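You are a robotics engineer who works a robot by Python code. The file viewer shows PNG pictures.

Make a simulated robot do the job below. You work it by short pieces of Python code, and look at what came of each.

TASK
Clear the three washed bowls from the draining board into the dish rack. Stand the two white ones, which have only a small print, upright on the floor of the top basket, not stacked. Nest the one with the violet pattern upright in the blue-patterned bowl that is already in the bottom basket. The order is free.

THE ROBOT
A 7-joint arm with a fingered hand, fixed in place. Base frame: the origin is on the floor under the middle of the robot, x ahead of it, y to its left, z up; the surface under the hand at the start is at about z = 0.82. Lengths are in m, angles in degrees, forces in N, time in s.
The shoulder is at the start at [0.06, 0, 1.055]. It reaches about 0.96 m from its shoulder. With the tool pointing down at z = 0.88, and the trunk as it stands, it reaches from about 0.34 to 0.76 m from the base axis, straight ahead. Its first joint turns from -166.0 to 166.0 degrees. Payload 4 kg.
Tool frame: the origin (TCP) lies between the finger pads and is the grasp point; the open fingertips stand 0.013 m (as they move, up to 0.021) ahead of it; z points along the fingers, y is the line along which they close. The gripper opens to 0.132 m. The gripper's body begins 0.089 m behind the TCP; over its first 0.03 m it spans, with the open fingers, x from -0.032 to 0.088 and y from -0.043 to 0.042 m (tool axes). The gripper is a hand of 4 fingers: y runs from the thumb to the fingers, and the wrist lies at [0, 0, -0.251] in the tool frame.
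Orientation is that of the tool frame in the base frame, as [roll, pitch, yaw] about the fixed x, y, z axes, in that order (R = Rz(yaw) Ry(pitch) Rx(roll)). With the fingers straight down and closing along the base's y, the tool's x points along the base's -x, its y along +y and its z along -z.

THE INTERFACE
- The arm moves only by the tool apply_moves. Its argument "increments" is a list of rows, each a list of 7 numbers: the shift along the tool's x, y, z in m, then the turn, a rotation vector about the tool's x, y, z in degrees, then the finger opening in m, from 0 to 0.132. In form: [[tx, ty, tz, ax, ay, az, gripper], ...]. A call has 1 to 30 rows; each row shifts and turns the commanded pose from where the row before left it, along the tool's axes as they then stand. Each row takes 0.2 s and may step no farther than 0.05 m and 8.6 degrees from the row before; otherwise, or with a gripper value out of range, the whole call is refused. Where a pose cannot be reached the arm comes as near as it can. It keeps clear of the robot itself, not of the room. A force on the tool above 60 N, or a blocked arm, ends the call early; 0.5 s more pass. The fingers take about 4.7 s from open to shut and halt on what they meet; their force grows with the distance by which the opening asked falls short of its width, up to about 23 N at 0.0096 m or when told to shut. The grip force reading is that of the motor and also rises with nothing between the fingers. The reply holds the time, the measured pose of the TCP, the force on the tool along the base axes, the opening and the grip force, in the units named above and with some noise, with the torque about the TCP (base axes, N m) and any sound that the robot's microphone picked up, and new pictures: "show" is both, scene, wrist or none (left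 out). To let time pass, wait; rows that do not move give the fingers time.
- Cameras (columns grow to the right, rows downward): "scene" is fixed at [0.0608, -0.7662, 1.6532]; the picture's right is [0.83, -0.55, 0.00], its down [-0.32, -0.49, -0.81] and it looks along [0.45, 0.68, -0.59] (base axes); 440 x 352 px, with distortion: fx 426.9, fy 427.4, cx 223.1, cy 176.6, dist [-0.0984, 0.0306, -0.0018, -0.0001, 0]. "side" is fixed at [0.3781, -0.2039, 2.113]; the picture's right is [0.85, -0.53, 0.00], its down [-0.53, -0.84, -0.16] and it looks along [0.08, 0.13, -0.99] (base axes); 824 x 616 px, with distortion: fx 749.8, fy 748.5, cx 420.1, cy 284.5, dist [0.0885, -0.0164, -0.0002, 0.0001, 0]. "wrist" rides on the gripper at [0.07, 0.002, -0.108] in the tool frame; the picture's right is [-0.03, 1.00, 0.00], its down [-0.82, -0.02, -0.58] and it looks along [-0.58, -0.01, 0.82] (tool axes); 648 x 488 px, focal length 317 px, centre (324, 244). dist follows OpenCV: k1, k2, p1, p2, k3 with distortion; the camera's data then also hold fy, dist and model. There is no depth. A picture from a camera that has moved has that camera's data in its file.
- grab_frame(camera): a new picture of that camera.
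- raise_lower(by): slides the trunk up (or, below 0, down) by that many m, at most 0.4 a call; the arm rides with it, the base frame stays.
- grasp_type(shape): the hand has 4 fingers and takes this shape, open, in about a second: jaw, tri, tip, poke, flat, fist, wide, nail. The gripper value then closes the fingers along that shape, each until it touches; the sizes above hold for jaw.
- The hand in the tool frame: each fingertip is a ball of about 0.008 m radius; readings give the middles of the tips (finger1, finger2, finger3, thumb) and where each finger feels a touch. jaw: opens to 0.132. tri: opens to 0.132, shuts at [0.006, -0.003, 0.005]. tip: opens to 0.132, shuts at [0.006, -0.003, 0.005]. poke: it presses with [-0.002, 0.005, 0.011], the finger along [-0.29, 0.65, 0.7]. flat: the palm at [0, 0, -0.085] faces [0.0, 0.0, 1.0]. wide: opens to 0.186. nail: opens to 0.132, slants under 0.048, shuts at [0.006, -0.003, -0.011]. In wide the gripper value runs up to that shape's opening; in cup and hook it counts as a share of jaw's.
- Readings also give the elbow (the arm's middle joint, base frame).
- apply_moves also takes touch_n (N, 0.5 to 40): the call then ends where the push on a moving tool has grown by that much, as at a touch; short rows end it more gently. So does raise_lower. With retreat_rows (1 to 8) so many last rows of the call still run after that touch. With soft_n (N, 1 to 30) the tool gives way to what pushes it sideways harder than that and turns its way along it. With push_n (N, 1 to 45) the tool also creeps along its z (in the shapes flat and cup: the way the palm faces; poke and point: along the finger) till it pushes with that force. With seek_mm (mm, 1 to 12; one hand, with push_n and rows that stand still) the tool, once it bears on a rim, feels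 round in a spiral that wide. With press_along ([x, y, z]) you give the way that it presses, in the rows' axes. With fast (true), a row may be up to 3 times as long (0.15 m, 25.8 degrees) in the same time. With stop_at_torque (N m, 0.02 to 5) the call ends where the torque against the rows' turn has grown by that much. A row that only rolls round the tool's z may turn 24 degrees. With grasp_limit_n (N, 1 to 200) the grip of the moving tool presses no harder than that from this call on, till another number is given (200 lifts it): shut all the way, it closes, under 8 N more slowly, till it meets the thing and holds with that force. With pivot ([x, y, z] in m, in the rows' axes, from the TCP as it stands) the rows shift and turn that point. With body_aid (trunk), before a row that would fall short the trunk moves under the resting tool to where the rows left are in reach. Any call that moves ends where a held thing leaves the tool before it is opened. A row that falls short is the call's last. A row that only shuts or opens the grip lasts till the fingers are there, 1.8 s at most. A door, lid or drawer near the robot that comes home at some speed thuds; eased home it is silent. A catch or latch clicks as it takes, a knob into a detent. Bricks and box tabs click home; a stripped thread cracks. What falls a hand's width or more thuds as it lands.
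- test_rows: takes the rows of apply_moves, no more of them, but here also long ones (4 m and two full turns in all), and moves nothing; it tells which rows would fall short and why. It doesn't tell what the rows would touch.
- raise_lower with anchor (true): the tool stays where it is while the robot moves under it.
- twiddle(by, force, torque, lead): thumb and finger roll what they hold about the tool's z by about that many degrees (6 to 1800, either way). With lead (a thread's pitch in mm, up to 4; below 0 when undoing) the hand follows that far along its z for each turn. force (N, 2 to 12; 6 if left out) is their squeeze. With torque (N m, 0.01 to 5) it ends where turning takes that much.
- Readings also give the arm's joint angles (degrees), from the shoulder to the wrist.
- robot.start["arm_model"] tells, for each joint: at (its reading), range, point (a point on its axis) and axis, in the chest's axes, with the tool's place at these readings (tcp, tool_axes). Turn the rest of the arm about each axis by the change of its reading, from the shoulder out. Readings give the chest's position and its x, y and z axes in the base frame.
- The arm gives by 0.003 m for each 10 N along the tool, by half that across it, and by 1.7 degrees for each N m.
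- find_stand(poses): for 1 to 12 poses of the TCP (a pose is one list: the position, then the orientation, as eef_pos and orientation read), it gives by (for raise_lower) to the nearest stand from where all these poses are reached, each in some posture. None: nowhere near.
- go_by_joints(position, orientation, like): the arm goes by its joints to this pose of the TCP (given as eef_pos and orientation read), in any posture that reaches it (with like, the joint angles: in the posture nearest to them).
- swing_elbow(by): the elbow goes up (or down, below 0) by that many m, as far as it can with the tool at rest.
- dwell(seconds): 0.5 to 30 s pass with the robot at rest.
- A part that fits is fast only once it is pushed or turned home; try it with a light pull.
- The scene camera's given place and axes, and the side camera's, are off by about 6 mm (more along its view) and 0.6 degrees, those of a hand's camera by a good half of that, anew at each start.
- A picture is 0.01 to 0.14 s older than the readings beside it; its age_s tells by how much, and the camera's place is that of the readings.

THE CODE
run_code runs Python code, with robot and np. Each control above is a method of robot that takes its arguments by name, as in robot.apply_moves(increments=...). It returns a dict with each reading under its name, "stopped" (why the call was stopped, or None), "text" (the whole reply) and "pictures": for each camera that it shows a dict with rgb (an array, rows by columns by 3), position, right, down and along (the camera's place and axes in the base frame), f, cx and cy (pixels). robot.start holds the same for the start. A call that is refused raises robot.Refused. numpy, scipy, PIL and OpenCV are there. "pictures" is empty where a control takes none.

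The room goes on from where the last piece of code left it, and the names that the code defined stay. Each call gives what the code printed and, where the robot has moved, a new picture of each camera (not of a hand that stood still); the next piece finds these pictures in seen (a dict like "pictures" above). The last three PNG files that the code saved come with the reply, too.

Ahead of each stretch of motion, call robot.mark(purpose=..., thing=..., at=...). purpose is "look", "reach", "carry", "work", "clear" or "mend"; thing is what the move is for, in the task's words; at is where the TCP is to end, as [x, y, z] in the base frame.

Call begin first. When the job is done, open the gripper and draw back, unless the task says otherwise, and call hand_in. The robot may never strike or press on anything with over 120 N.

Request:
begin()

```text
The code runs in /workdir/runs/start0.
clock: 0.0
eef_pos: [0.4068, 0.0667, 1.3017]
orientation: [-179.9, 0.0, 180.0]
force: [0.7, -0.4, 0.5]
ft_torque: [-0.01, 0.01, 0.01]
opening: 0.1319
grasp_force: 0.1
shape: jaw
fingertips: [[0.0182, 0.0734, 0.0052], [-0.0189, 0.0734, 0.0045], [-0.0179, -0.0742, 0.0052], [0.0181, -0.0737, 0.0047]]
joint angles: [4.0, 1.7, 15.4, 71.8, -0.5, 106.5, -78.7]
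elbow: [0.1082, 0.009, 1.4235]
trunk travel left (down, up): [-0.5, 0.09]
chest position: [0.0005, 0.0003, 1.0558]
chest axes: [[1.0, -0.0002, -0.0001], [0.0002, 1.0, 0.0], [0.0001, 0.0, 1.0]]
at 0 s; pictures: scene, wrist, side
```

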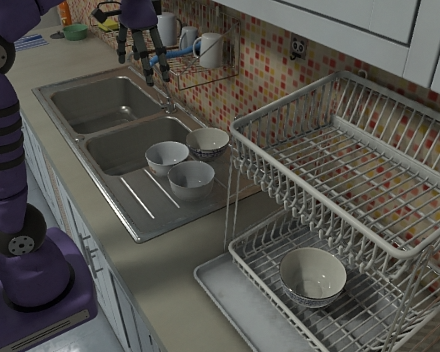

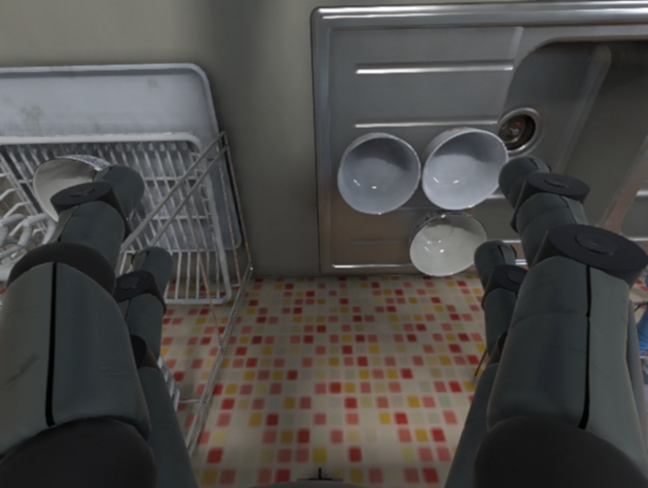

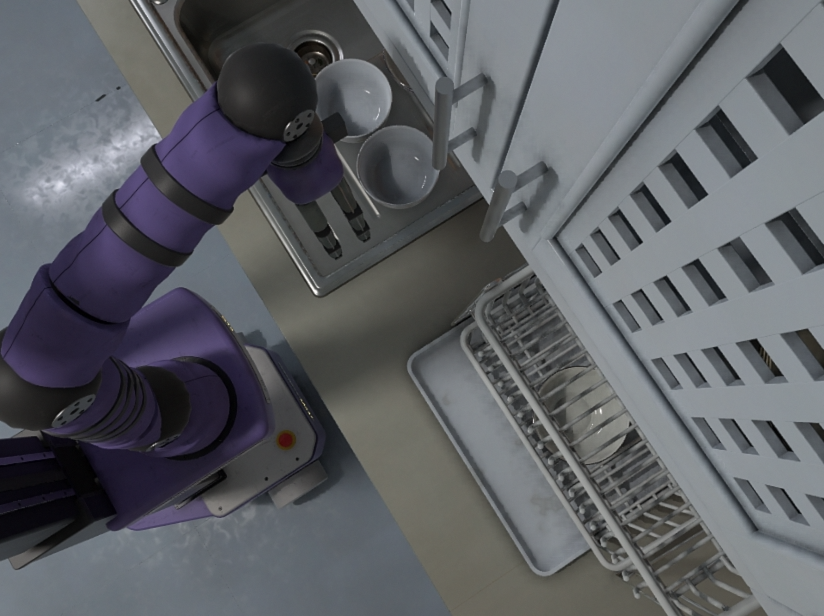

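```python
import numpy as np, cv2
from PIL import Image
print(robot.start.keys())
print(robot.start['text'])
print(robot.start['arm_model'])
P0=robot.start['pictures']
for k,v in P0.items():
    print(k,{a:b for a,b in v.items() if a!='rgb'}, v['rgb'].shape)
def crop(p,box,s,name):
    im=Image.fromarray(p['rgb'] if isinstance(p,dict) else p).crop(box)
    im=im.resize((im.width*s,im.height*s),Image.BICUBIC); im.save(name)
crop(P0['scene'],(0,0,440,352),3,'a.png')
crop(P0['side'],(0,0,824,616),2,'b.png')
crop(P0['wrist'],(0,0,648,488),2,'c.png')
```

```text
dict_keys(['stopped', 'text', 'clock', 'eef_pos', 'orientation', 'force', 'ft_torque', 'opening', 'grasp_force', 'shape', 'fingertips', 'joint angles', 'elbow', 'trunk travel left (down, up)', 'chest position', 'chest axes', 'pictures', 'arm_model'])
clock: 0.0
eef_pos: [0.4068, 0.0667, 1.3017]
orientation: [-179.9, 0.0, 180.0]
force: [0.7, -0.4, 0.5]
ft_torque: [-0.01, 0.01, 0.01]
opening: 0.1319
grasp_force: 0.1
shape: jaw
fingertips: [[0.0182, 0.0734, 0.0052], [-0.0189, 0.0734, 0.0045], [-0.0179, -0.0742, 0.0052], [0.0181, -0.0737, 0.0047]]
joint angles: [4.0, 1.7, 15.4, 71.8, -0.5, 106.5, -78.7]
elbow: [0.1082, 0.009, 1.4235]
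trunk travel left (down, up): [-0.5, 0.09]
chest position: [0.0005, 0.0003, 1.0558]
chest axes: [[1.0, -0.0002, -0.0001], [0.0002, 1.0, 0.0], [0.0001, 0.0, 1.0]]
{'at': [4.0, 1.73, 15.45, 71.8, -0.46, 106.53, -78.67], 'range': [[-164.0, 164.0], [-84.0, 118.0], [-147.0, 147.0], [2.0, 147.0], [-164.0, 164.0], [-115.0, 115.0], [-172.0, 172.0]], 'point': [[0.0599, 0.0, -0.1654], [0.0599, -0.0001, 0.0002], [0.0632, -0.0003, 0.111], [0.1077, 0.0066, 0.3686], [0.1967, 0.0241, 0.4346], [0.4079, 0.0663, 0.4986], [0.4079, 0.0663, 0.4286]], 'axis': [[0.0001, 0.0, -1.0], [0.0697, 0.9976, 0.0001], [0.03, -0.0022, 0.9995], [-0.1984, 0.9801, 0.0081], [0.94, 0.1879, 0.2847], [-0.1962, 0.9806, 0.0003], [0.0001, 0.0003, -1.0]], 'slides': [False, False, False, False, False, False, False], 'tcp': [0.4079, 0.0664, 0.2473], 'tool_axes': [[-1.0, 0.0003, -0.0001], [0.0003, 1.0, 0.0003], [0.0001, 0.0003, -1.0]]}
scene {'position': array([ 0.0608, -0.7662,  1.6532]), 'right': array([ 0.8344, -0.5511,  0.    ]), 'down': array([-0.3234, -0.4896, -0.8098]), 'along': array([ 0.4463,  0.6757, -0.5867]), 'f': 426.9, 'cx': 223.1, 'cy': 176.6, 'fy': 427.4, 'dist': array([-0.0984,  0.0306, -0.0018, -0.0001,  0.    ]), 'model': 'radial', 'age_s': 0.037} (352, 440, 3)
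wrist {'position': array([0.3387, 0.0688, 1.4103]), 'right': array([0.0257, 0.9997, 0.    ]), 'down': array([ 0.8168, -0.021 ,  0.5766]), 'along': array([ 0.5764, -0.0147, -0.8171]), 'f': 317.1, 'cx': 324.0, 'cy': 244.0, 'age_s': 0.034} (488, 648, 3)
side {'position': array([ 0.3781, -0.2039,  2.113 ]), 'right': array([ 0.8463, -0.5327,  0.    ]), 'down': array([-0.5261, -0.8357, -0.1573]), 'along': array([ 0.0838,  0.1331, -0.9876]), 'f': 749.8, 'cx': 420.1, 'cy': 284.5, 'fy': 748.5, 'dist': array([ 0.0885, -0.0164, -0.0002,  0.0001,  0.    ]), 'model': 'radial', 'age_s': 0.026} (616, 824, 3)
at 0 s; pictures: a.png, b.png, c.png
```

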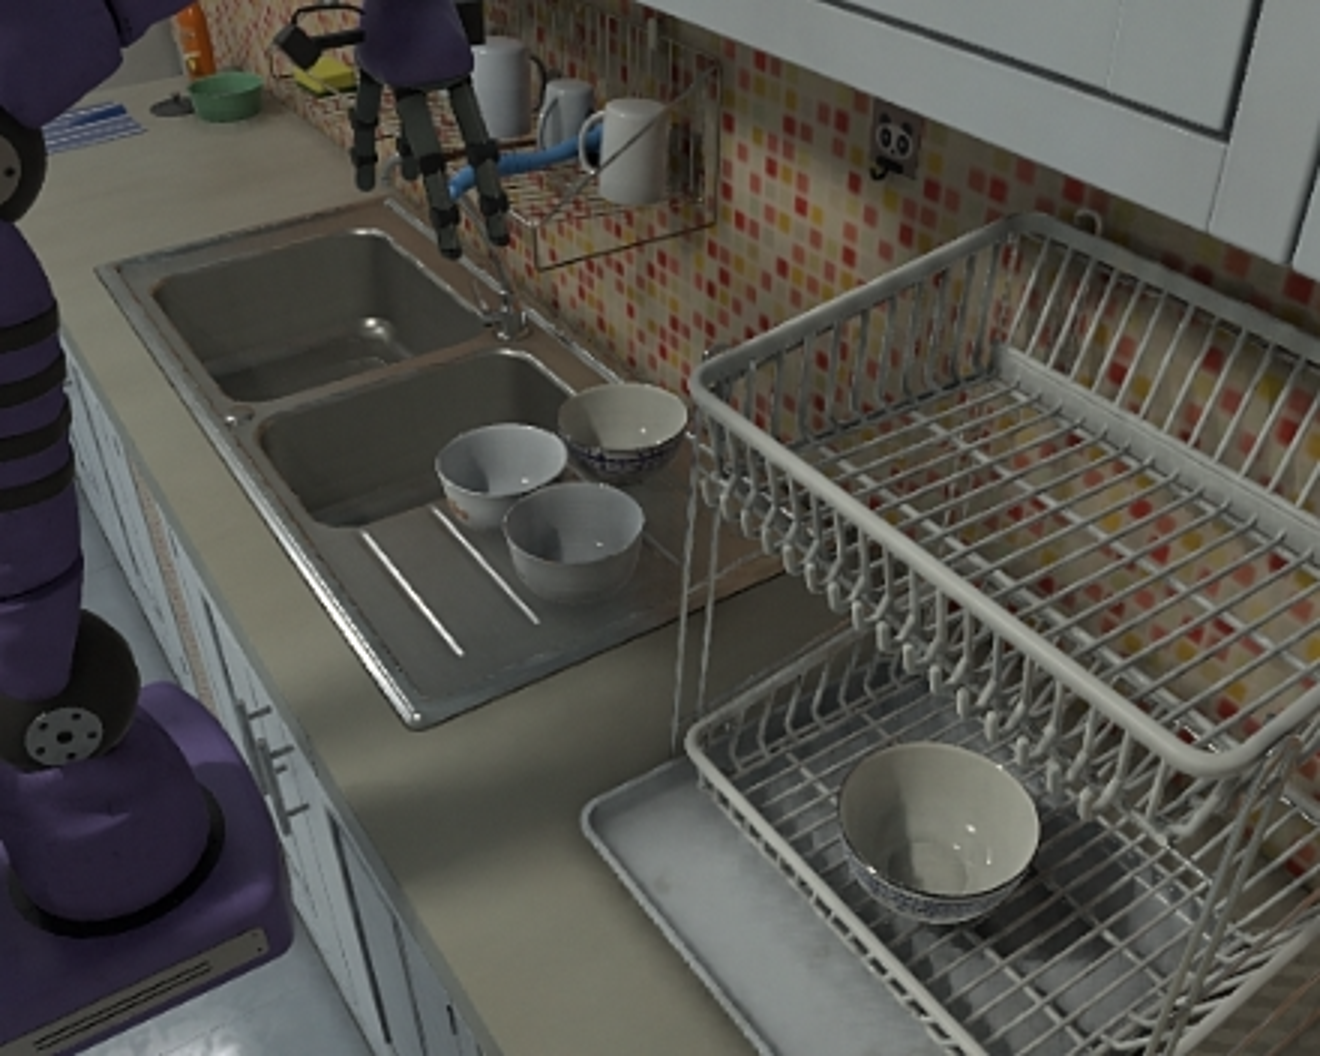

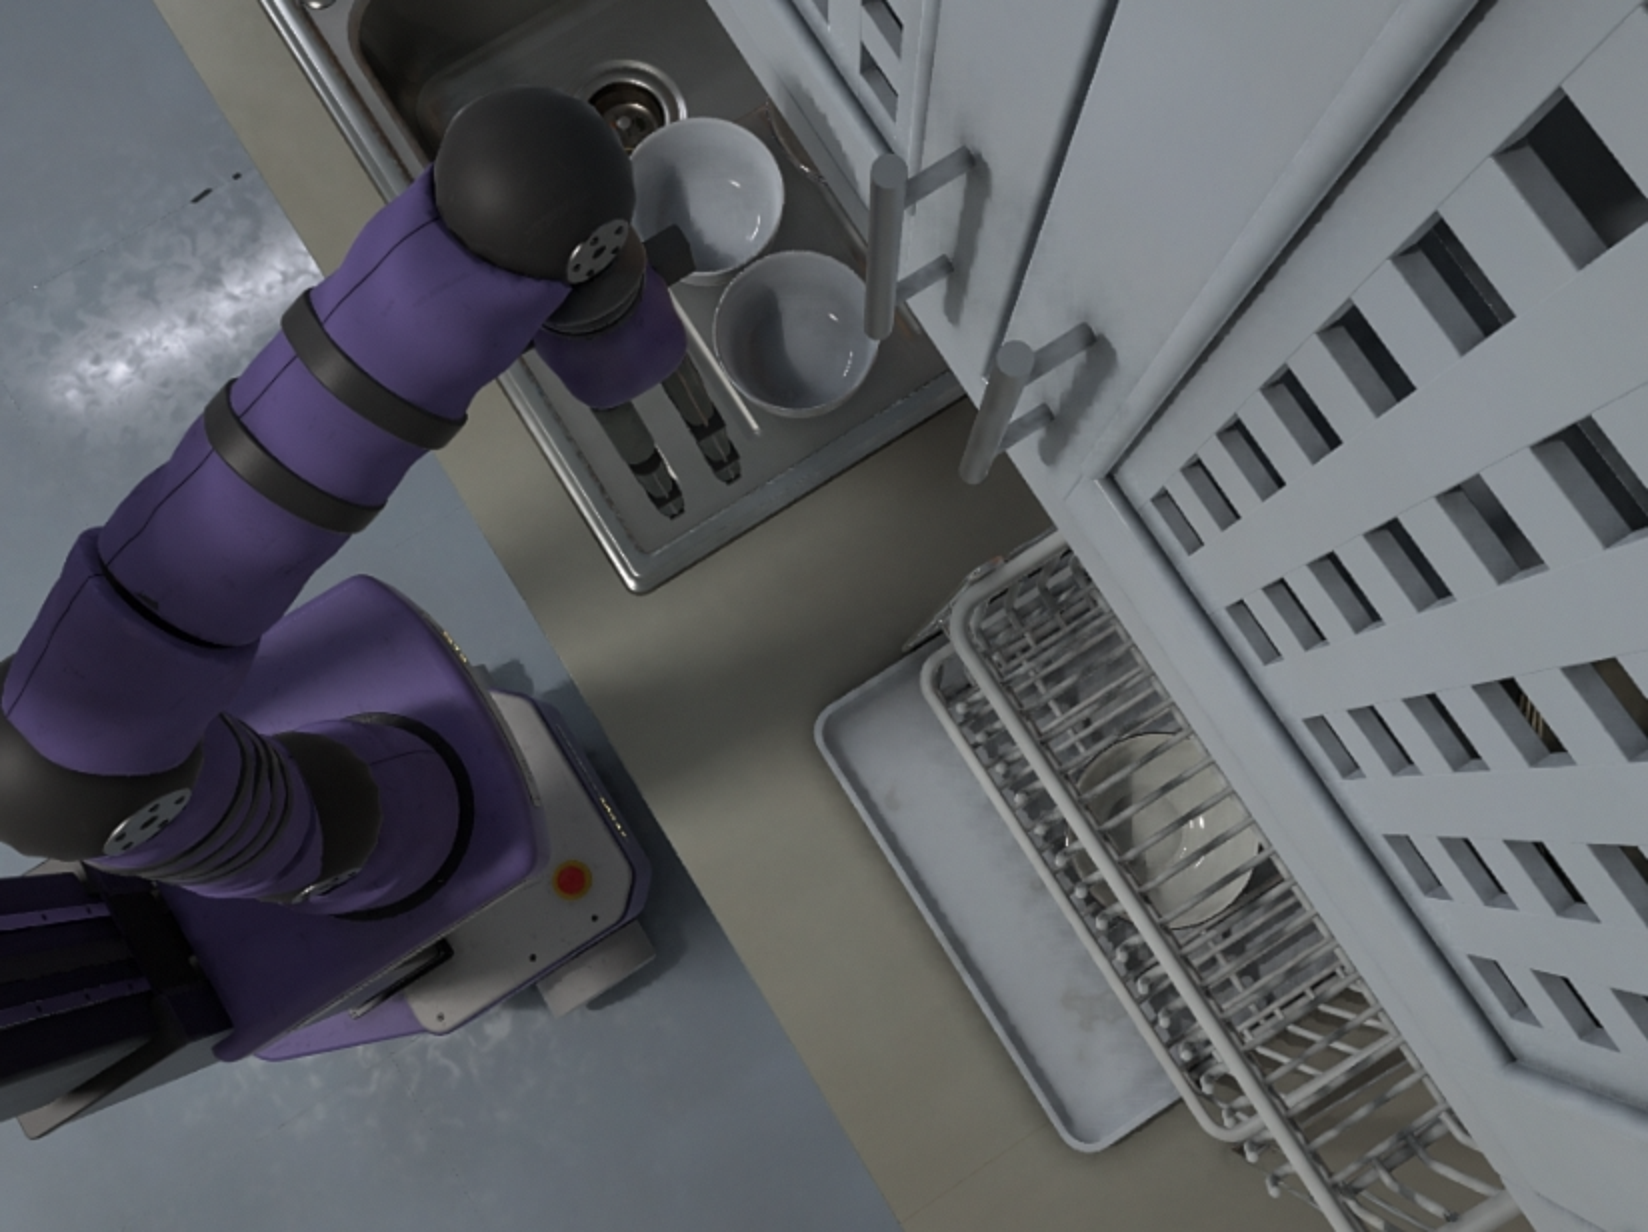

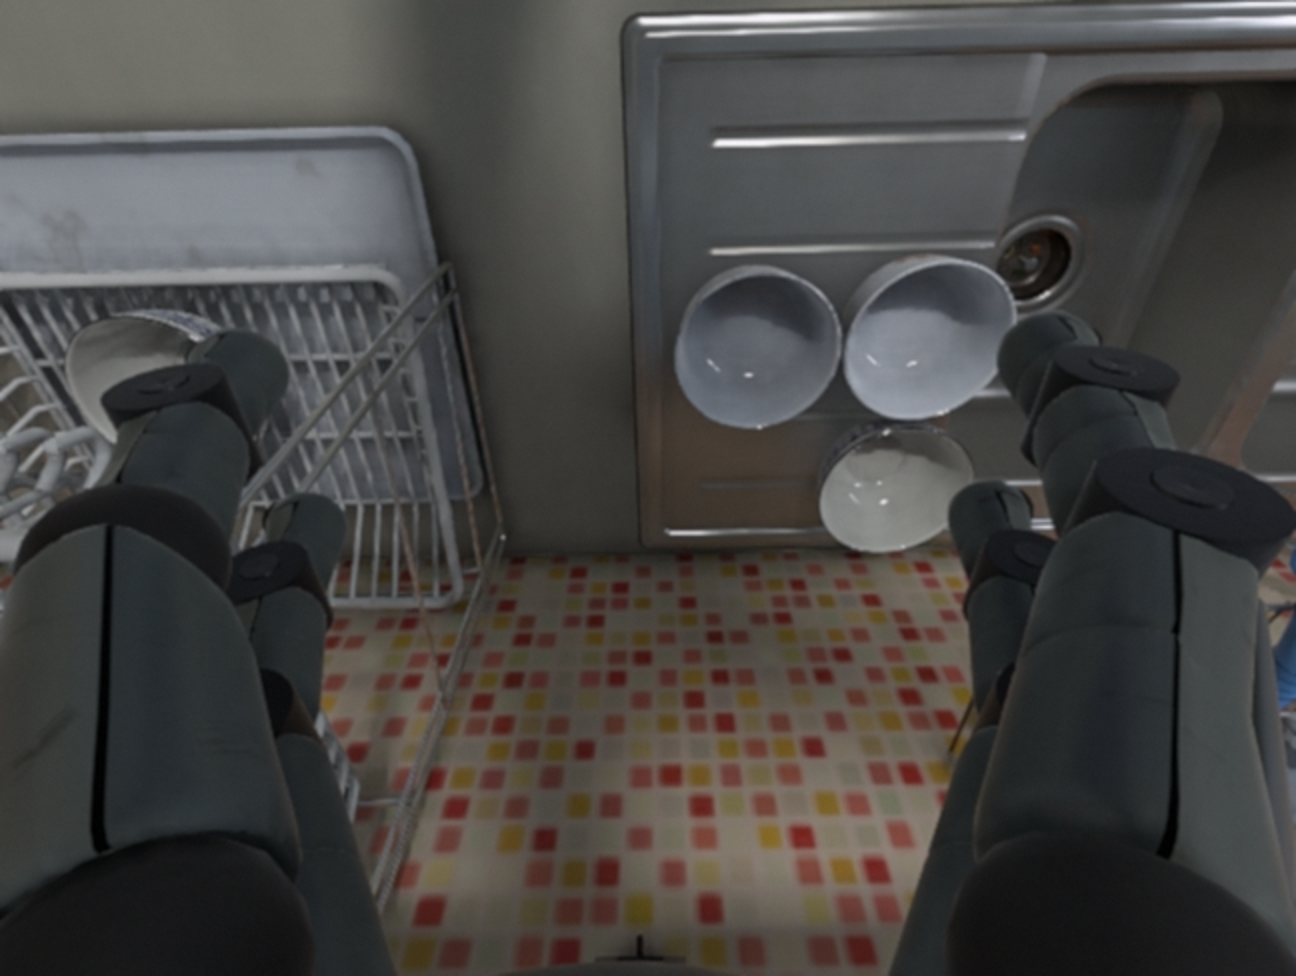

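```python
from scipy.spatial.transform import Rotation as Rot
from scipy.optimize import least_squares
def Kd(c):
    return np.array([[c['f'],0,c['cx']],[0,c.get('fy',c['f']),c['cy']],[0,0,1.]]), np.array(c.get('dist',np.zeros(5)),float)
def Rc(c):
    M=np.array([c['right'],c['down'],c['along']],float); u,s,vt=np.linalg.svd(M); return u@vt
def proj(c,X):
    X=np.atleast_2d(np.array(X,float)); K,d=Kd(c)
    Y=(X-c['position'])@Rc(c).T
    return cv2.projectPoints(Y,np.zeros(3),np.zeros(3),K,d)[0].reshape(-1,2)
def ray(c,uv):
    K,d=Kd(c); p=cv2.undistortPoints(np.array(uv,float).reshape(-1,1,2),K,d).reshape(-1,2)
    r=np.c_[p,np.ones(len(p))]@Rc(c); return r/np.linalg.norm(r,axis=1)[:,None]
def onz(c,uv,z,ax=2):
    r=ray(c,uv); t=(z-c['position'][ax])/r[:,ax]; return c['position']+r*t[:,None]
def tri(obs):
    A=np.zeros((3,3));b=np.zeros(3)
    for c,uv in obs:
        r=ray(c,uv)[0]; M=np.eye(3)-np.outer(r,r); A+=M; b+=M@c['position']
    X=np.linalg.solve(A,b)
    return X,[np.round(proj(c,X)[0]-uv,1) for c,uv in obs]
def avg(cam,n=8):
    fs=[robot.grab_frame(camera=cam)['pictures'][cam] for i in range(n)]
    c=dict(fs[-1]); c['rgb']=np.mean([f['rgb'].astype(float) for f in fs],0).round().astype(np.uint8); return c
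def zoom(c,box,s,name,gamma=0.8,pts=None,grid=10):
    from PIL import ImageDraw
    im=c['rgb'][box[1]:box[3],box[0]:box[2]]
    im=(255*(im/255.)**gamma).astype(np.uint8)
    im=cv2.resize(im,None,fx=s,fy=s,interpolation=cv2.INTER_CUBIC)
    I=Image.fromarray(im); D=ImageDraw.Draw(I)
    if grid:
        for u in range(-(-box[0]//grid)*grid,box[2],grid):
            x=(u-box[0]+.5)*s; D.line([x,0,x,8],fill=(255,255,0)); D.text((x+2,8),str(u),fill=(255,255,0))
            for v in range(-(-box[1]//grid)*grid,box[3],grid):
                y=(v-box[1]+.5)*s; D.ellipse([x-1,y-1,x+1,y+1],fill=(0,255,255))
        for v in range(-(-box[1]//grid)*grid,box[3],grid):
            y=(v-box[1]+.5)*s; D.line([0,y,8,y],fill=(255,255,0)); D.text((10,y-5),str(v),fill=(255,255,0))
    if pts is not None:
        for u,v in pts:
            x=(u-box[0]+.5)*s;y=(v-box[1]+.5)*s; D.ellipse([x-1.3,y-1.3,x+1.3,y+1.3],fill=(255,0,0))
    I.save(name)
np.set_printoptions(precision=4,suppress=True,linewidth=150)
S0=avg('scene');T0=avg('side');W0=avg('wrist')
print(robot.grab_frame(camera='scene')['text'])
zoom(S0,(135,115,245,215),11,'a.png');zoom(T0,(300,45,460,225),7,'b.png');zoom(W0,(325,115,525,285),6,'c.png')
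```

```text
taken
at 0 s; pictures: a.png, b.png, c.png
```

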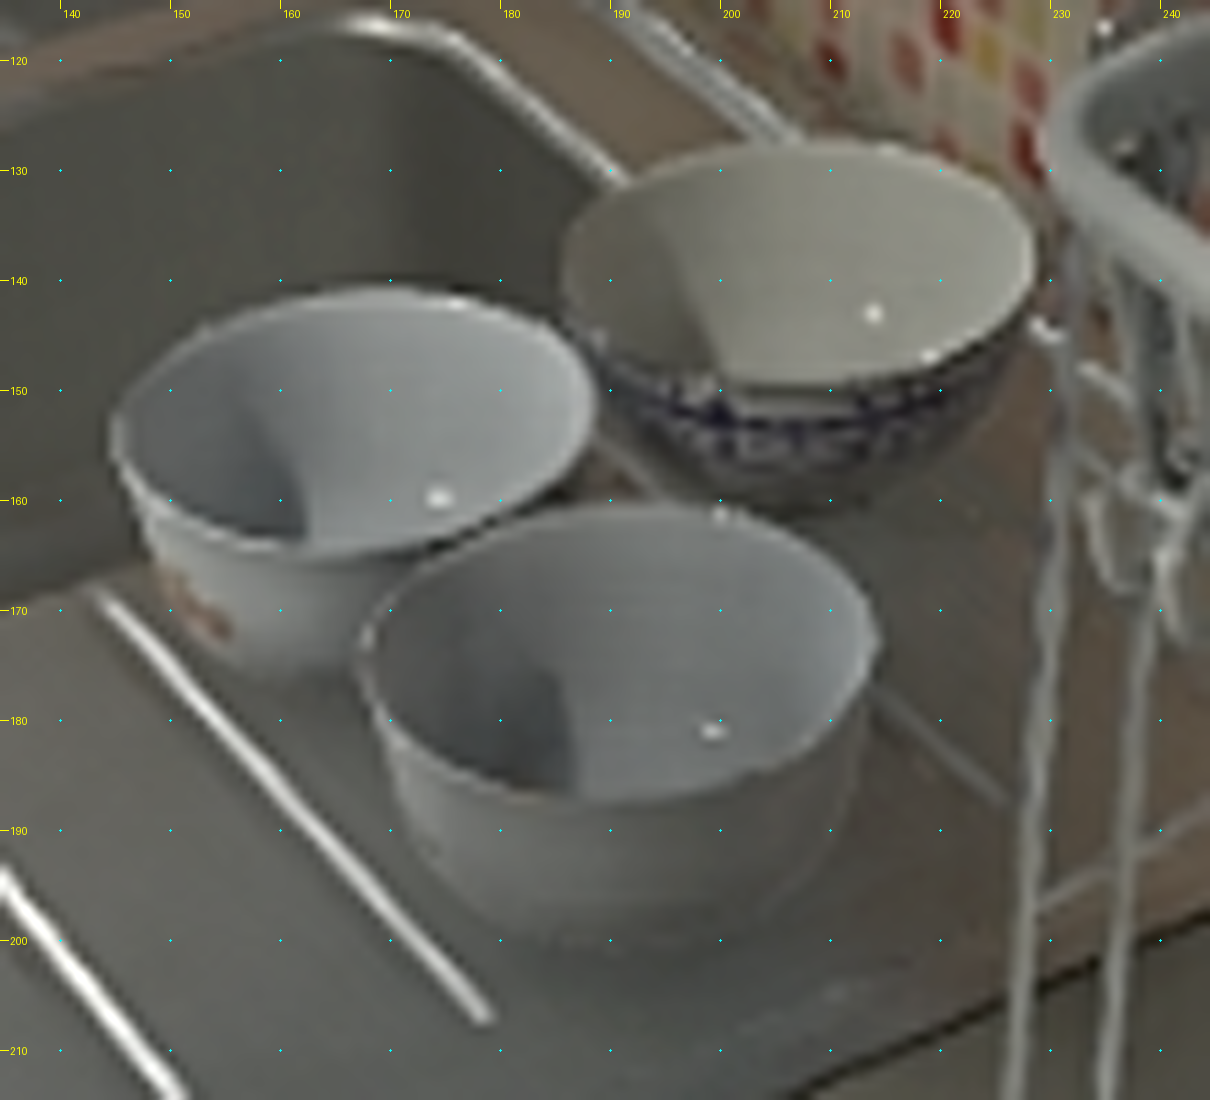

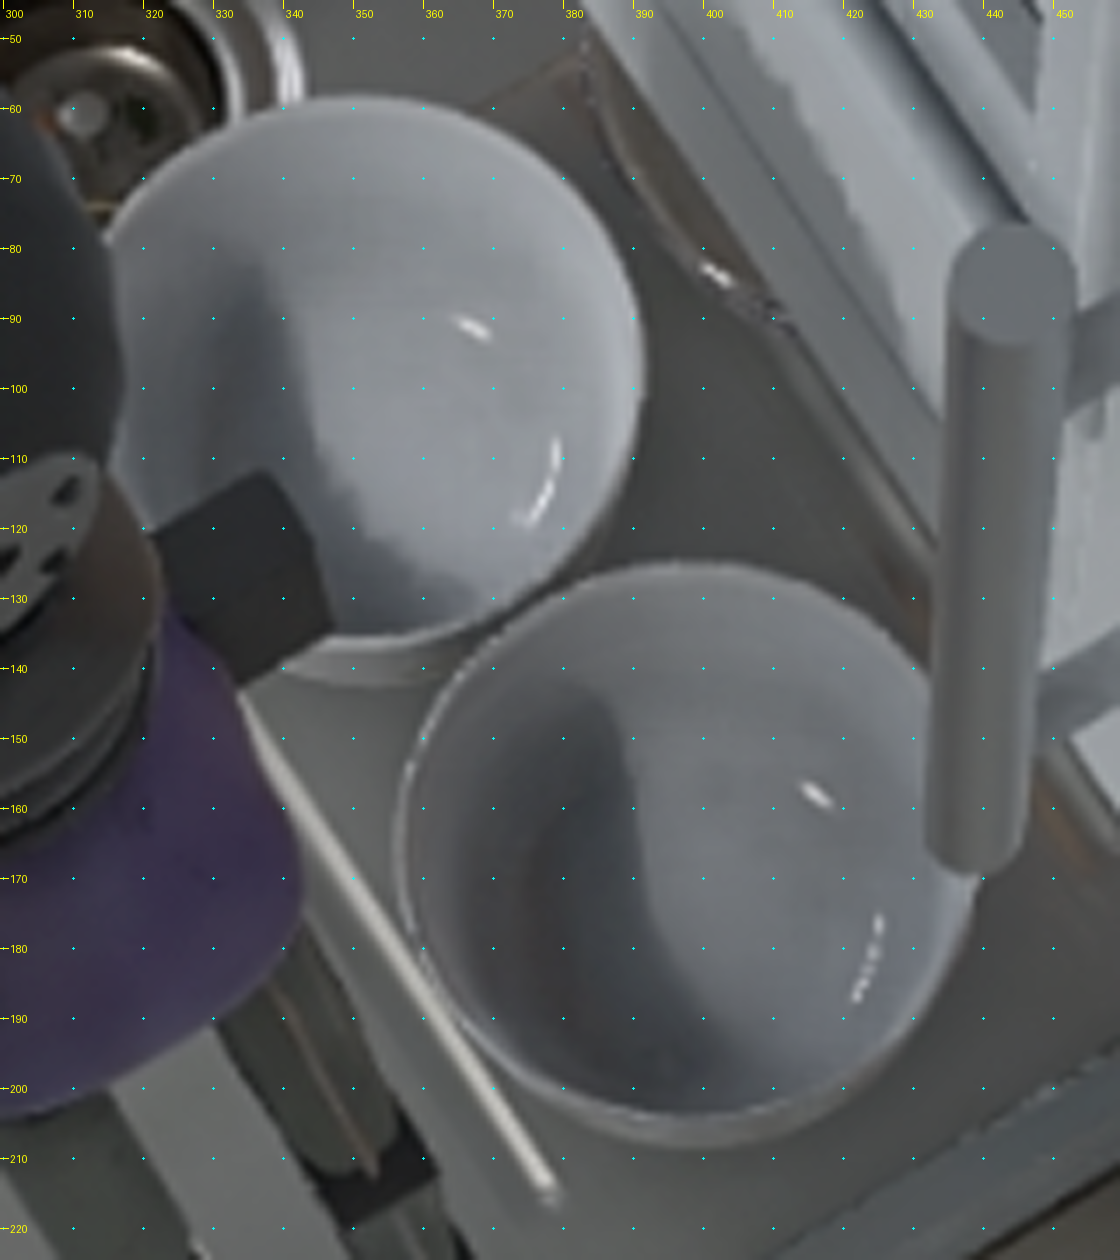

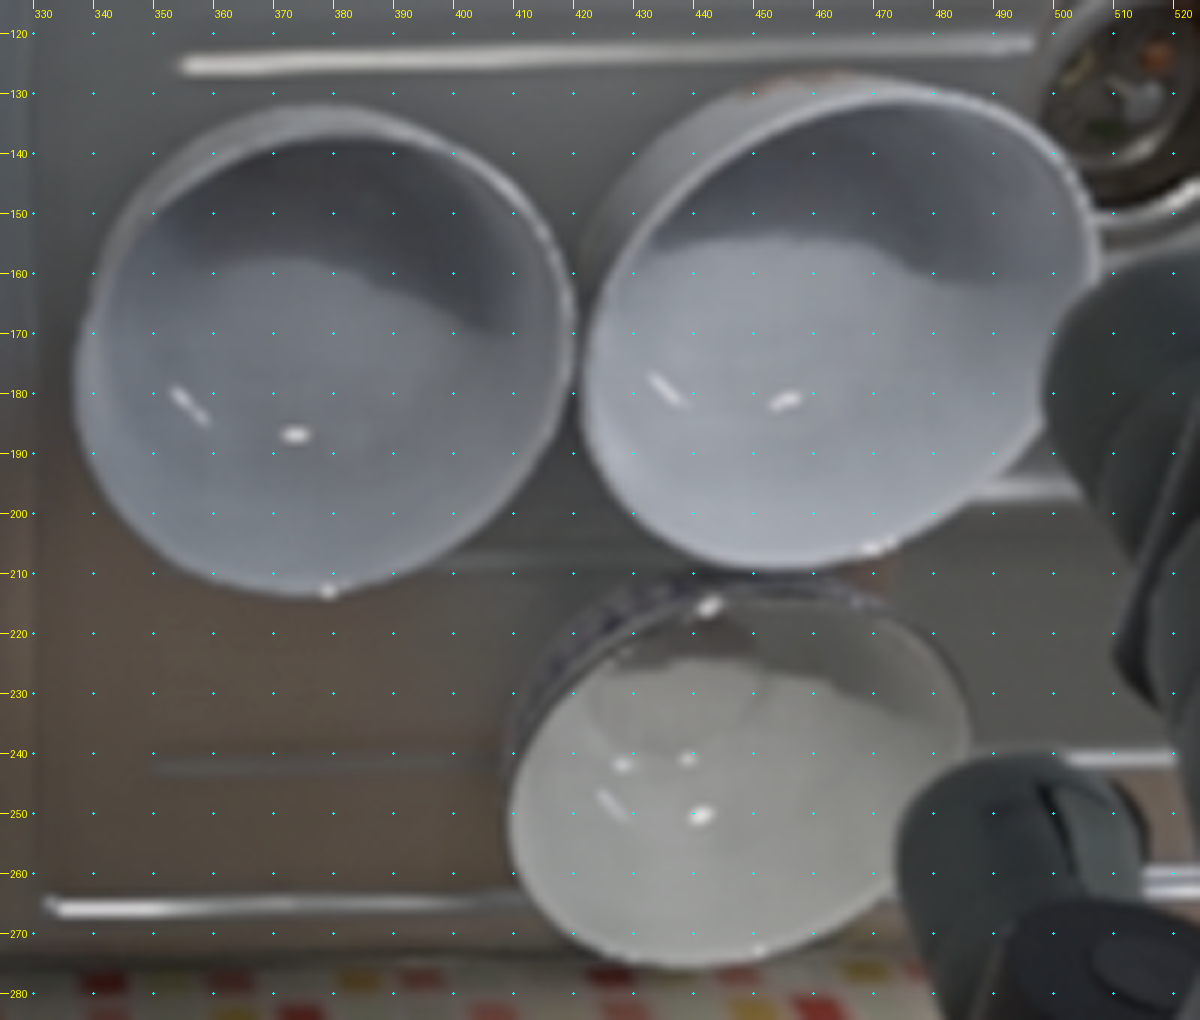

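```python
def zp(pts,box,s): return np.array(pts,float)/s-0.5+np.array(box[:2])
bS=(135,115);bT=(300,45);bW=(325,115)
obs={
'A':[(S0,zp([(360,655),(385,598),(450,548),(540,515),(640,503),(740,515),(820,555),(868,600),(880,645),(858,700),(790,755),(700,790),(600,802),(500,790),(420,755),(375,705)],bS,11)),
     (T0,zp([(394,850),(410,755),(460,668),(540,602),(620,570),(700,561),(800,578),(880,625),(975,900),(940,985),(880,1055),(790,1105),(690,1122),(600,1110),(510,1070),(440,1000),(405,925)],bT,7)),
     (W0,zp([(74,380),(90,470),(140,540),(210,583),(300,598),(400,575),(490,510),(550,430),(575,340),(560,240),(510,180),(440,140),(350,125),(260,140),(170,190),(110,270)],bW,6))],
'B':[(S0,zp([(110,440),(135,385),(200,333),(290,298),(380,287),(470,297),(550,330),(590,375),(597,410),(570,470),(500,520),(410,550),(310,560),(220,548),(150,510)],bS,11)),
     (T0,zp([(110,230),(170,155),(260,108),(360,94),(460,112),(550,165),(615,250),(645,360),(630,470),(580,560),(500,620),(400,650),(320,648)],bT,7)),
     (W0,zp([(582,390),(595,310),(640,225),(720,150),(810,100),(900,84),(990,100),(1060,150),(1098,230),(1040,425),(970,490),(880,548),(780,570),(690,555),(620,500),(590,445)],bW,6))],
'V':[(S0,zp([(560,275),(580,220),(640,178),(720,150),(810,139),(900,148),(980,180),(1025,225),(1035,262),(1010,315),(940,360),(860,383),(770,390),(680,378),(600,340)],bS,11)),
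     (W0,zp([(508,820),(525,745),(580,670),(650,622),(720,600),(800,596),(880,615),(940,665),(970,730),(880,905),(800,945),(690,968),(600,950),(540,905)],bW,6))]}
def fitc(ob,x0):
    def f(p):
        return np.concatenate([np.linalg.norm(onz(c,uv,p[2])[:,:2]-p[:2],axis=1)-p[3] for c,uv in ob])
    r=least_squares(f,x0); return r.x,np.std(r.fun)
def fit1(c,uv,z):
    X=onz(c,uv,z)[:,:2]; r=least_squares(lambda p:np.linalg.norm(X-p[:2],axis=1)-p[2],[*X.mean(0),.06]); return r.x,np.std(r.fun)
for k,ob in obs.items():
    p,e=fitc(ob,[.6,.2,.89,.06]);print(k,p,e)
    for c,uv in ob: print('   ',fit1(c,uv,p[2]))
zoom(S0,(185,190,440,352),6,'a.png');zoom(S0,(220,55,440,280),6,'b.png');zoom(T0,(400,250,720,616),4,'c.png',grid=20)
```

```text
A [0.5543 0.1512 0.914  0.0693] 0.0022110037210519374
    (array([0.5522, 0.1524, 0.0697]), np.float64(0.0006109130734596238))
    (array([0.5559, 0.1481, 0.0693]), np.float64(0.0004984126972234742))
    (array([0.5552, 0.1536, 0.0693]), np.float64(0.001108878984504833))
B [0.5471 0.2915 0.9152 0.0703] 0.002795624661118871
    (array([0.5441, 0.2927, 0.0716]), np.float64(0.001314899517643641))
    (array([0.5498, 0.2881, 0.0699]), np.float64(0.0006824069506918774))
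    (array([0.5486, 0.2935, 0.069 ]), np.float64(0.0008668998892765957))
V [0.6986 0.2956 0.9165 0.073 ] 0.0013968672213951136
    (array([0.6975, 0.2958, 0.0733]), np.float64(0.0011271499248910592))
    (array([0.6995, 0.2953, 0.0728]), np.float64(0.0011567134251099457))
at 0 s; pictures: a.png, b.png, c.png
```

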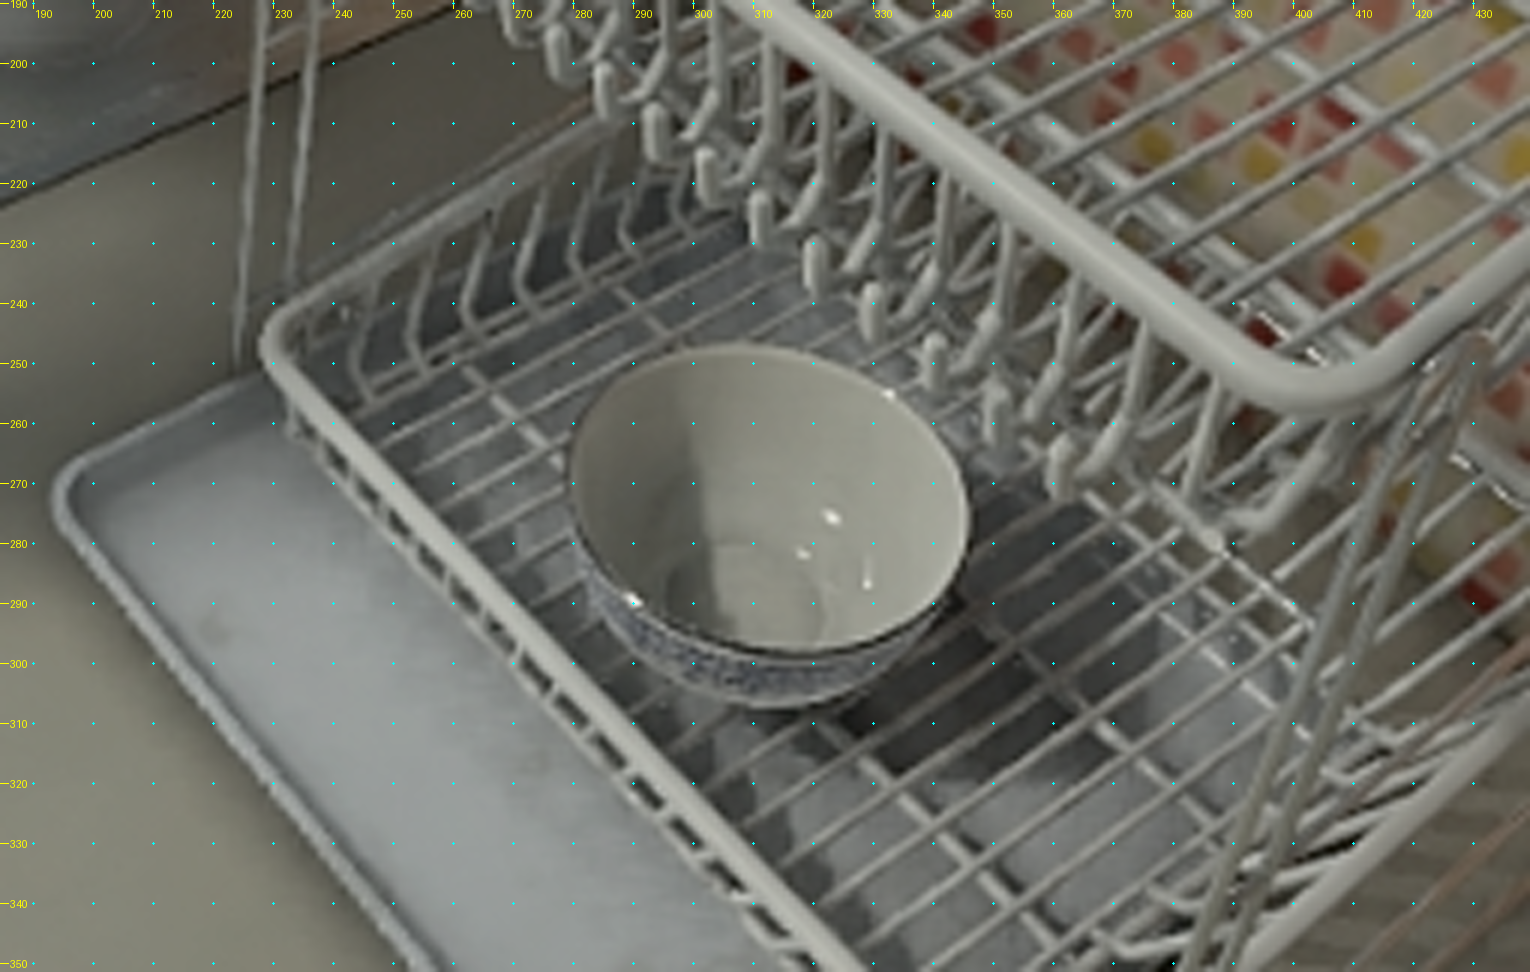

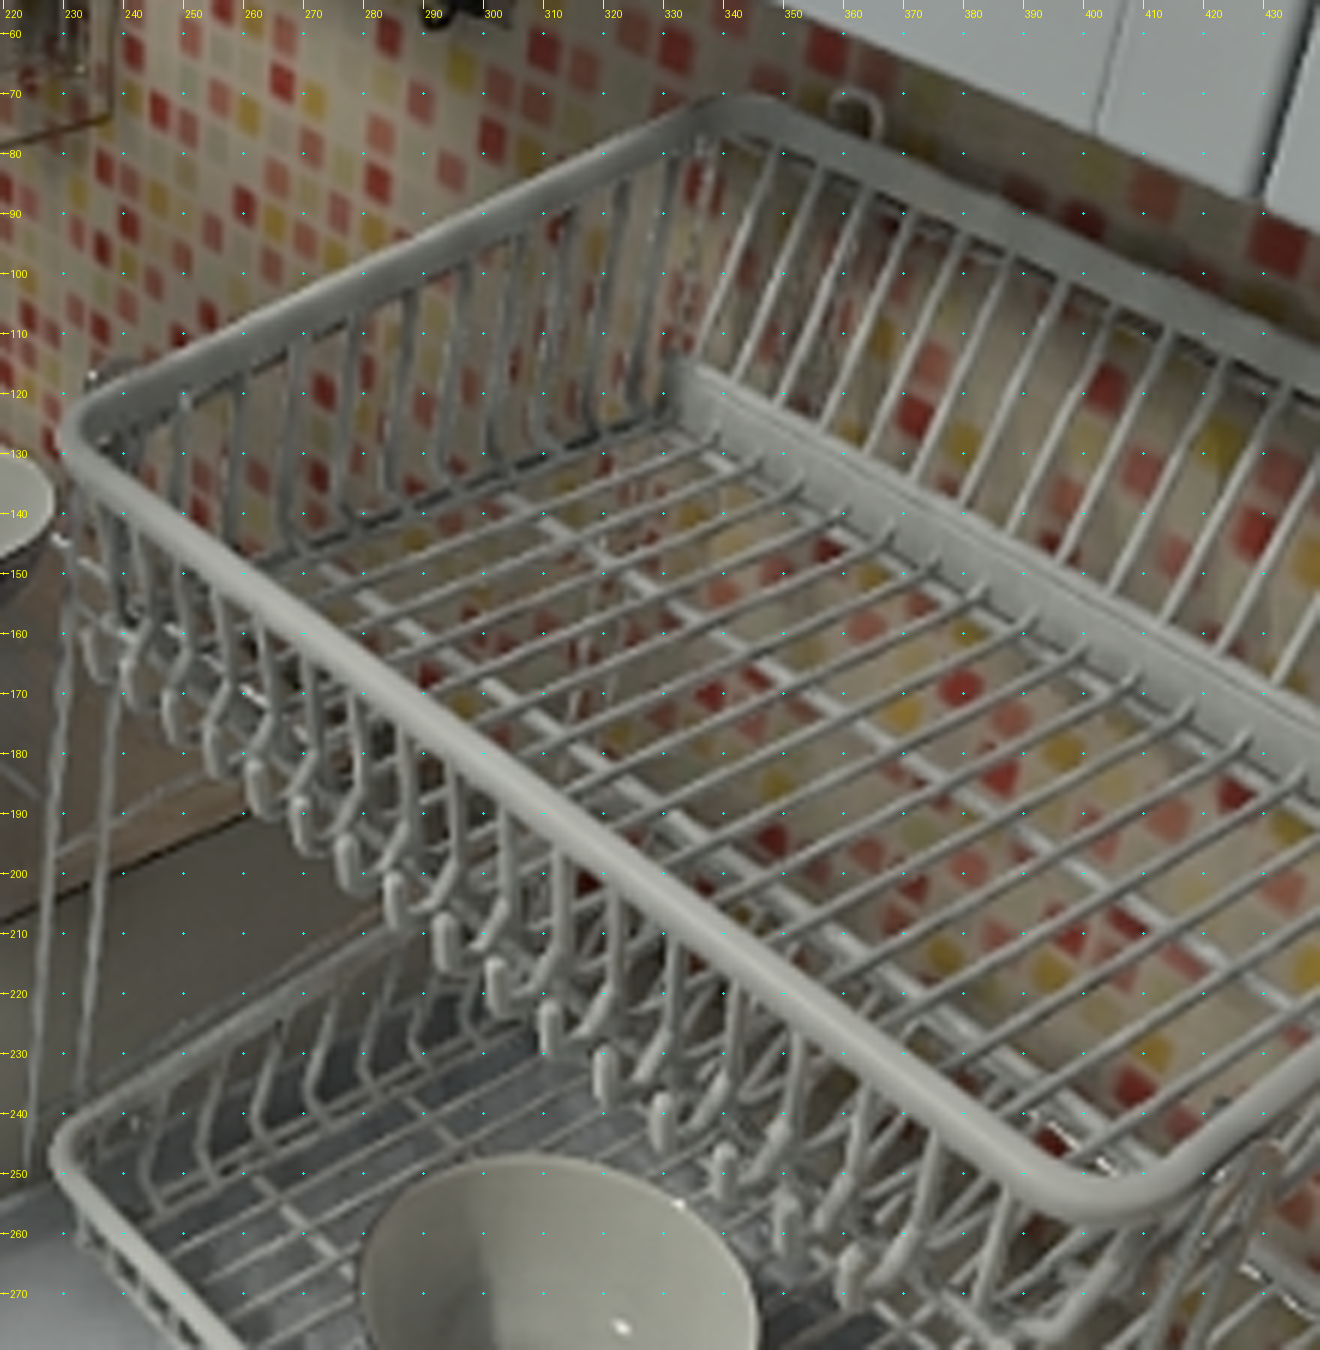

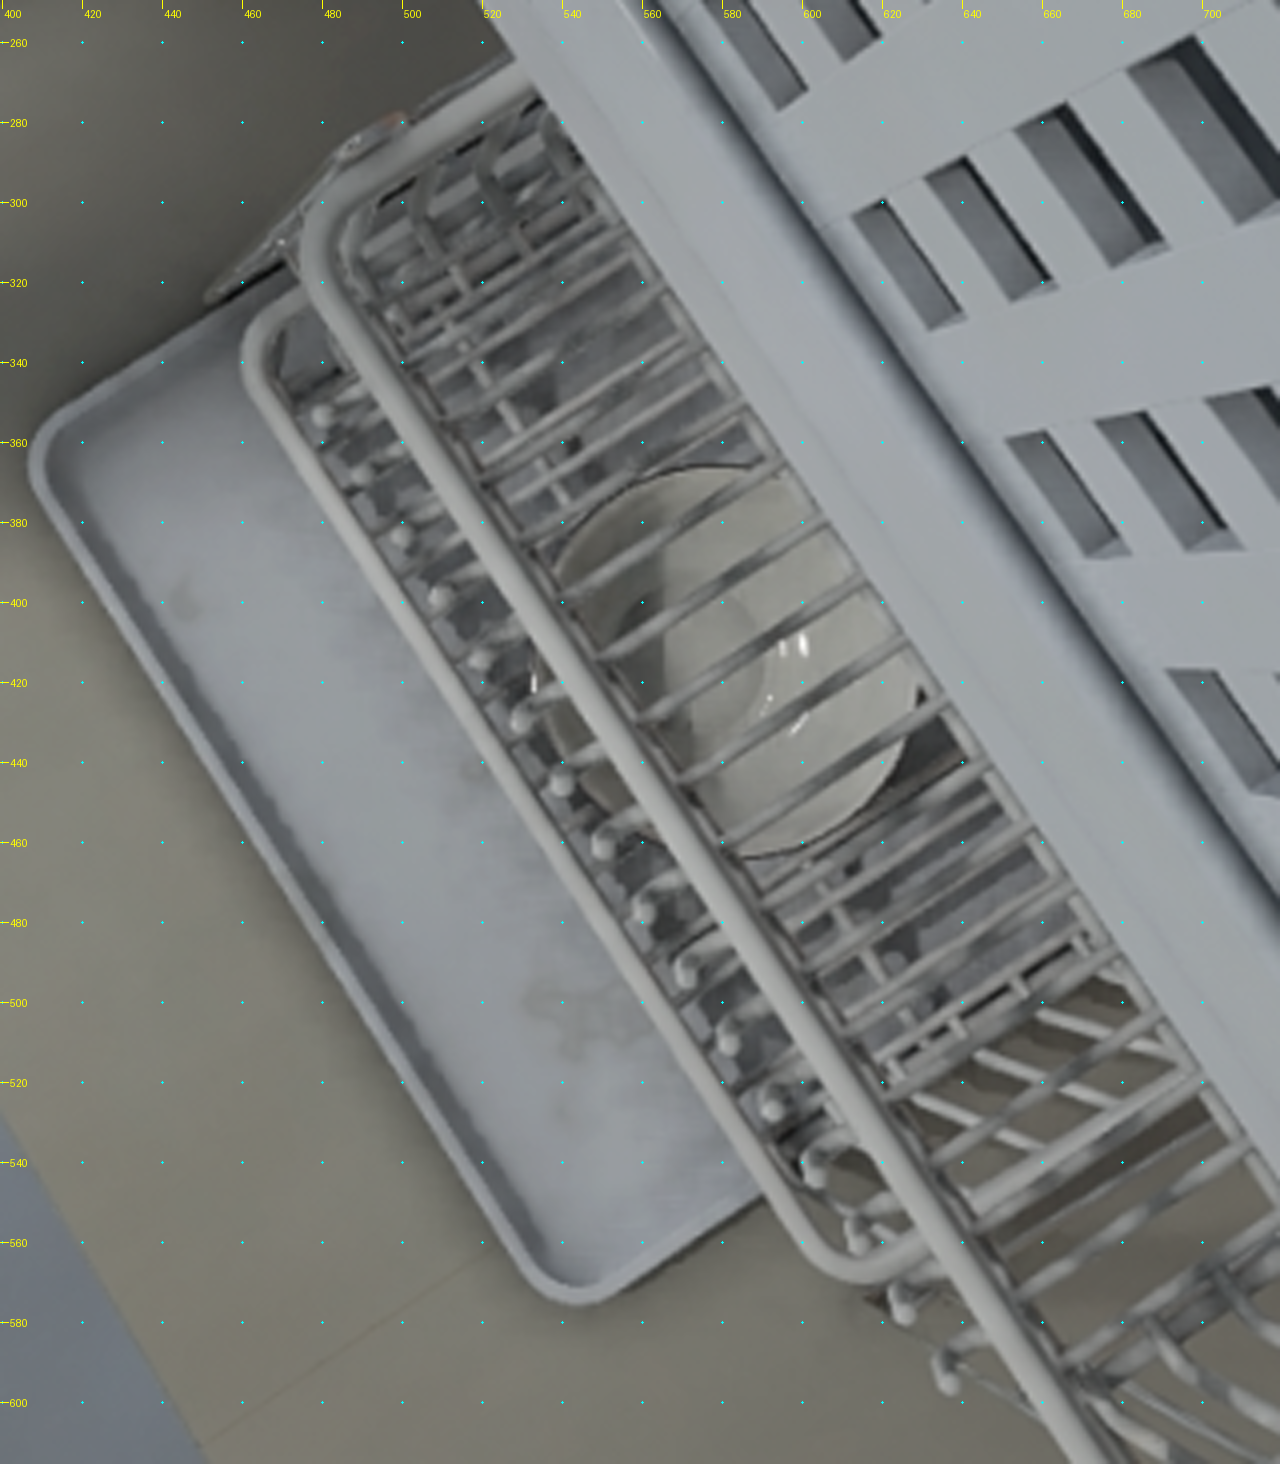

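```python
zoom(W0,(0,50,280,330),5,'a.png',grid=20);zoom(W0,(100,230,330,488),5,'b.png',grid=20); zoom(T0,(400,40,620,280),5,'c.png',grid=20)
b1=(185,190);b2=(220,55);b3=(400,250)
obs['U']=[(S0,zp([(564,480),(585,415),(650,362),(740,342),(830,360),(910,405),(958,465),(972,520),(950,585),(890,635),(800,656),(710,645),(635,603),(582,545)],b1,6)),
 (T0,zp([(555,562),(590,515),(650,477),(710,464),(755,467),(920,695),(905,750),(865,805),(800,848),(740,858),(590,820),(548,750),(535,680)],b3,4))]
p,e=fitc(obs['U'],[.6,-.3,.95,.07]);print(p,e)
for c,uv in obs['U']: print('   ',fit1(c,uv,p[2]))
def T(*a):
    X,r=tri([(c,zp([p],b,s)[0]) for c,p,b,s in a]); print(X,r); return X
print('tray corner');T((S0,(52,495),b1,6),(T0,(30,455),b3,4))
print('bottom basket corner');T((S0,(272,340),b1,6),(T0,(255,350),b3,4))
print('top basket corner');T((S0,(75,425),b2,6),(T0,(320,230),b3,4))
# lines along y
def line_y(ob):
    def f(p): # x=p0+p2*(y+.35), z=p1
        out=[]
        for c,uv in ob:
            X=onz(c,uv,p[1]); out.append(X[:,0]-p[0]-p[2]*(X[:,1]+.35))
        return np.concatenate(out)
    r=least_squares(f,[.5,1.,0]); print(r.x,r.fun.round(4),[onz(c,uv,r.x[1])[:,1].round(3) for c,uv in ob]); return r.x
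print('top front rail');line_y([(S0,zp([(130,500),(550,815),(1000,1160)],b2,6)),(T0,zp([(345,325),(680,850),(1085,1440)],b3,4))])
print('bottom front rail');line_y([(S0,zp([(300,395),(560,672),(830,955)],b1,6)),(T0,zp([(275,415),(520,800),(795,1225)],b3,4))])
print('hooks top');line_y([(S0,zp([(92,630),(347,842),(850,1252)],b2,6)),(T0,zp([(322,415),(603,843),(948,1382)],b3,4))])
print('cabinet lower edge');line_y([(S0,np.array([(212,0),(280,28),(353,56),(440,94)])),(T0,zp([(478,0),(890,605),(1280,1175)],b3,4))])
```

```text
[ 0.5756 -0.3474  0.9362  0.0748] 0.0019862460272574048
    (array([ 0.5741, -0.3462,  0.0751]), np.float64(0.0008332645532271549))
    (array([ 0.5779, -0.3484,  0.0748]), np.float64(0.0016788388266531164))
tray corner
[ 0.393  -0.1339  0.8476] [array([ 1.1, -0.1]), array([-1.6,  0.1])]
bottom basket corner
[ 0.4921 -0.1488  0.8953] [array([ 1.2, -0.1]), array([-1.8,  0. ])]
top basket corner
[ 0.496  -0.1442  1.2314] [array([ 1.2, -0.1]), array([-2.,  0.])]
top front rail
[ 0.4912  1.2194 -0.0009] [ 0.0016  0.0004 -0.002  -0.0006 -0.0021  0.0028] [array([-0.177, -0.38 , -0.54 ]), array([-0.173, -0.351, -0.539])]
bottom front rail
[ 0.4883  0.8841 -0.0025] [-0.0001 -0.0002  0.0003  0.0004 -0.0005  0.0001] [array([-0.171, -0.338, -0.48 ]), array([-0.177, -0.357, -0.545])]
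hooks top
[0.4753 1.1757 0.0001] [ 0.0008 -0.0006 -0.0002 -0.0008  0.0007  0.0002] [array([-0.18 , -0.317, -0.517]), array([-0.191, -0.344, -0.522])]
cabinet lower edge
[0.5285 1.444  0.0096] [ 0.0024 -0.0029  0.0022 -0.0018 -0.0025  0.0003  0.0023] [array([-0.009, -0.23 , -0.386, -0.528]), array([-0.134, -0.295, -0.434])]
at 0 s; pictures: a.png, b.png, c.png
```

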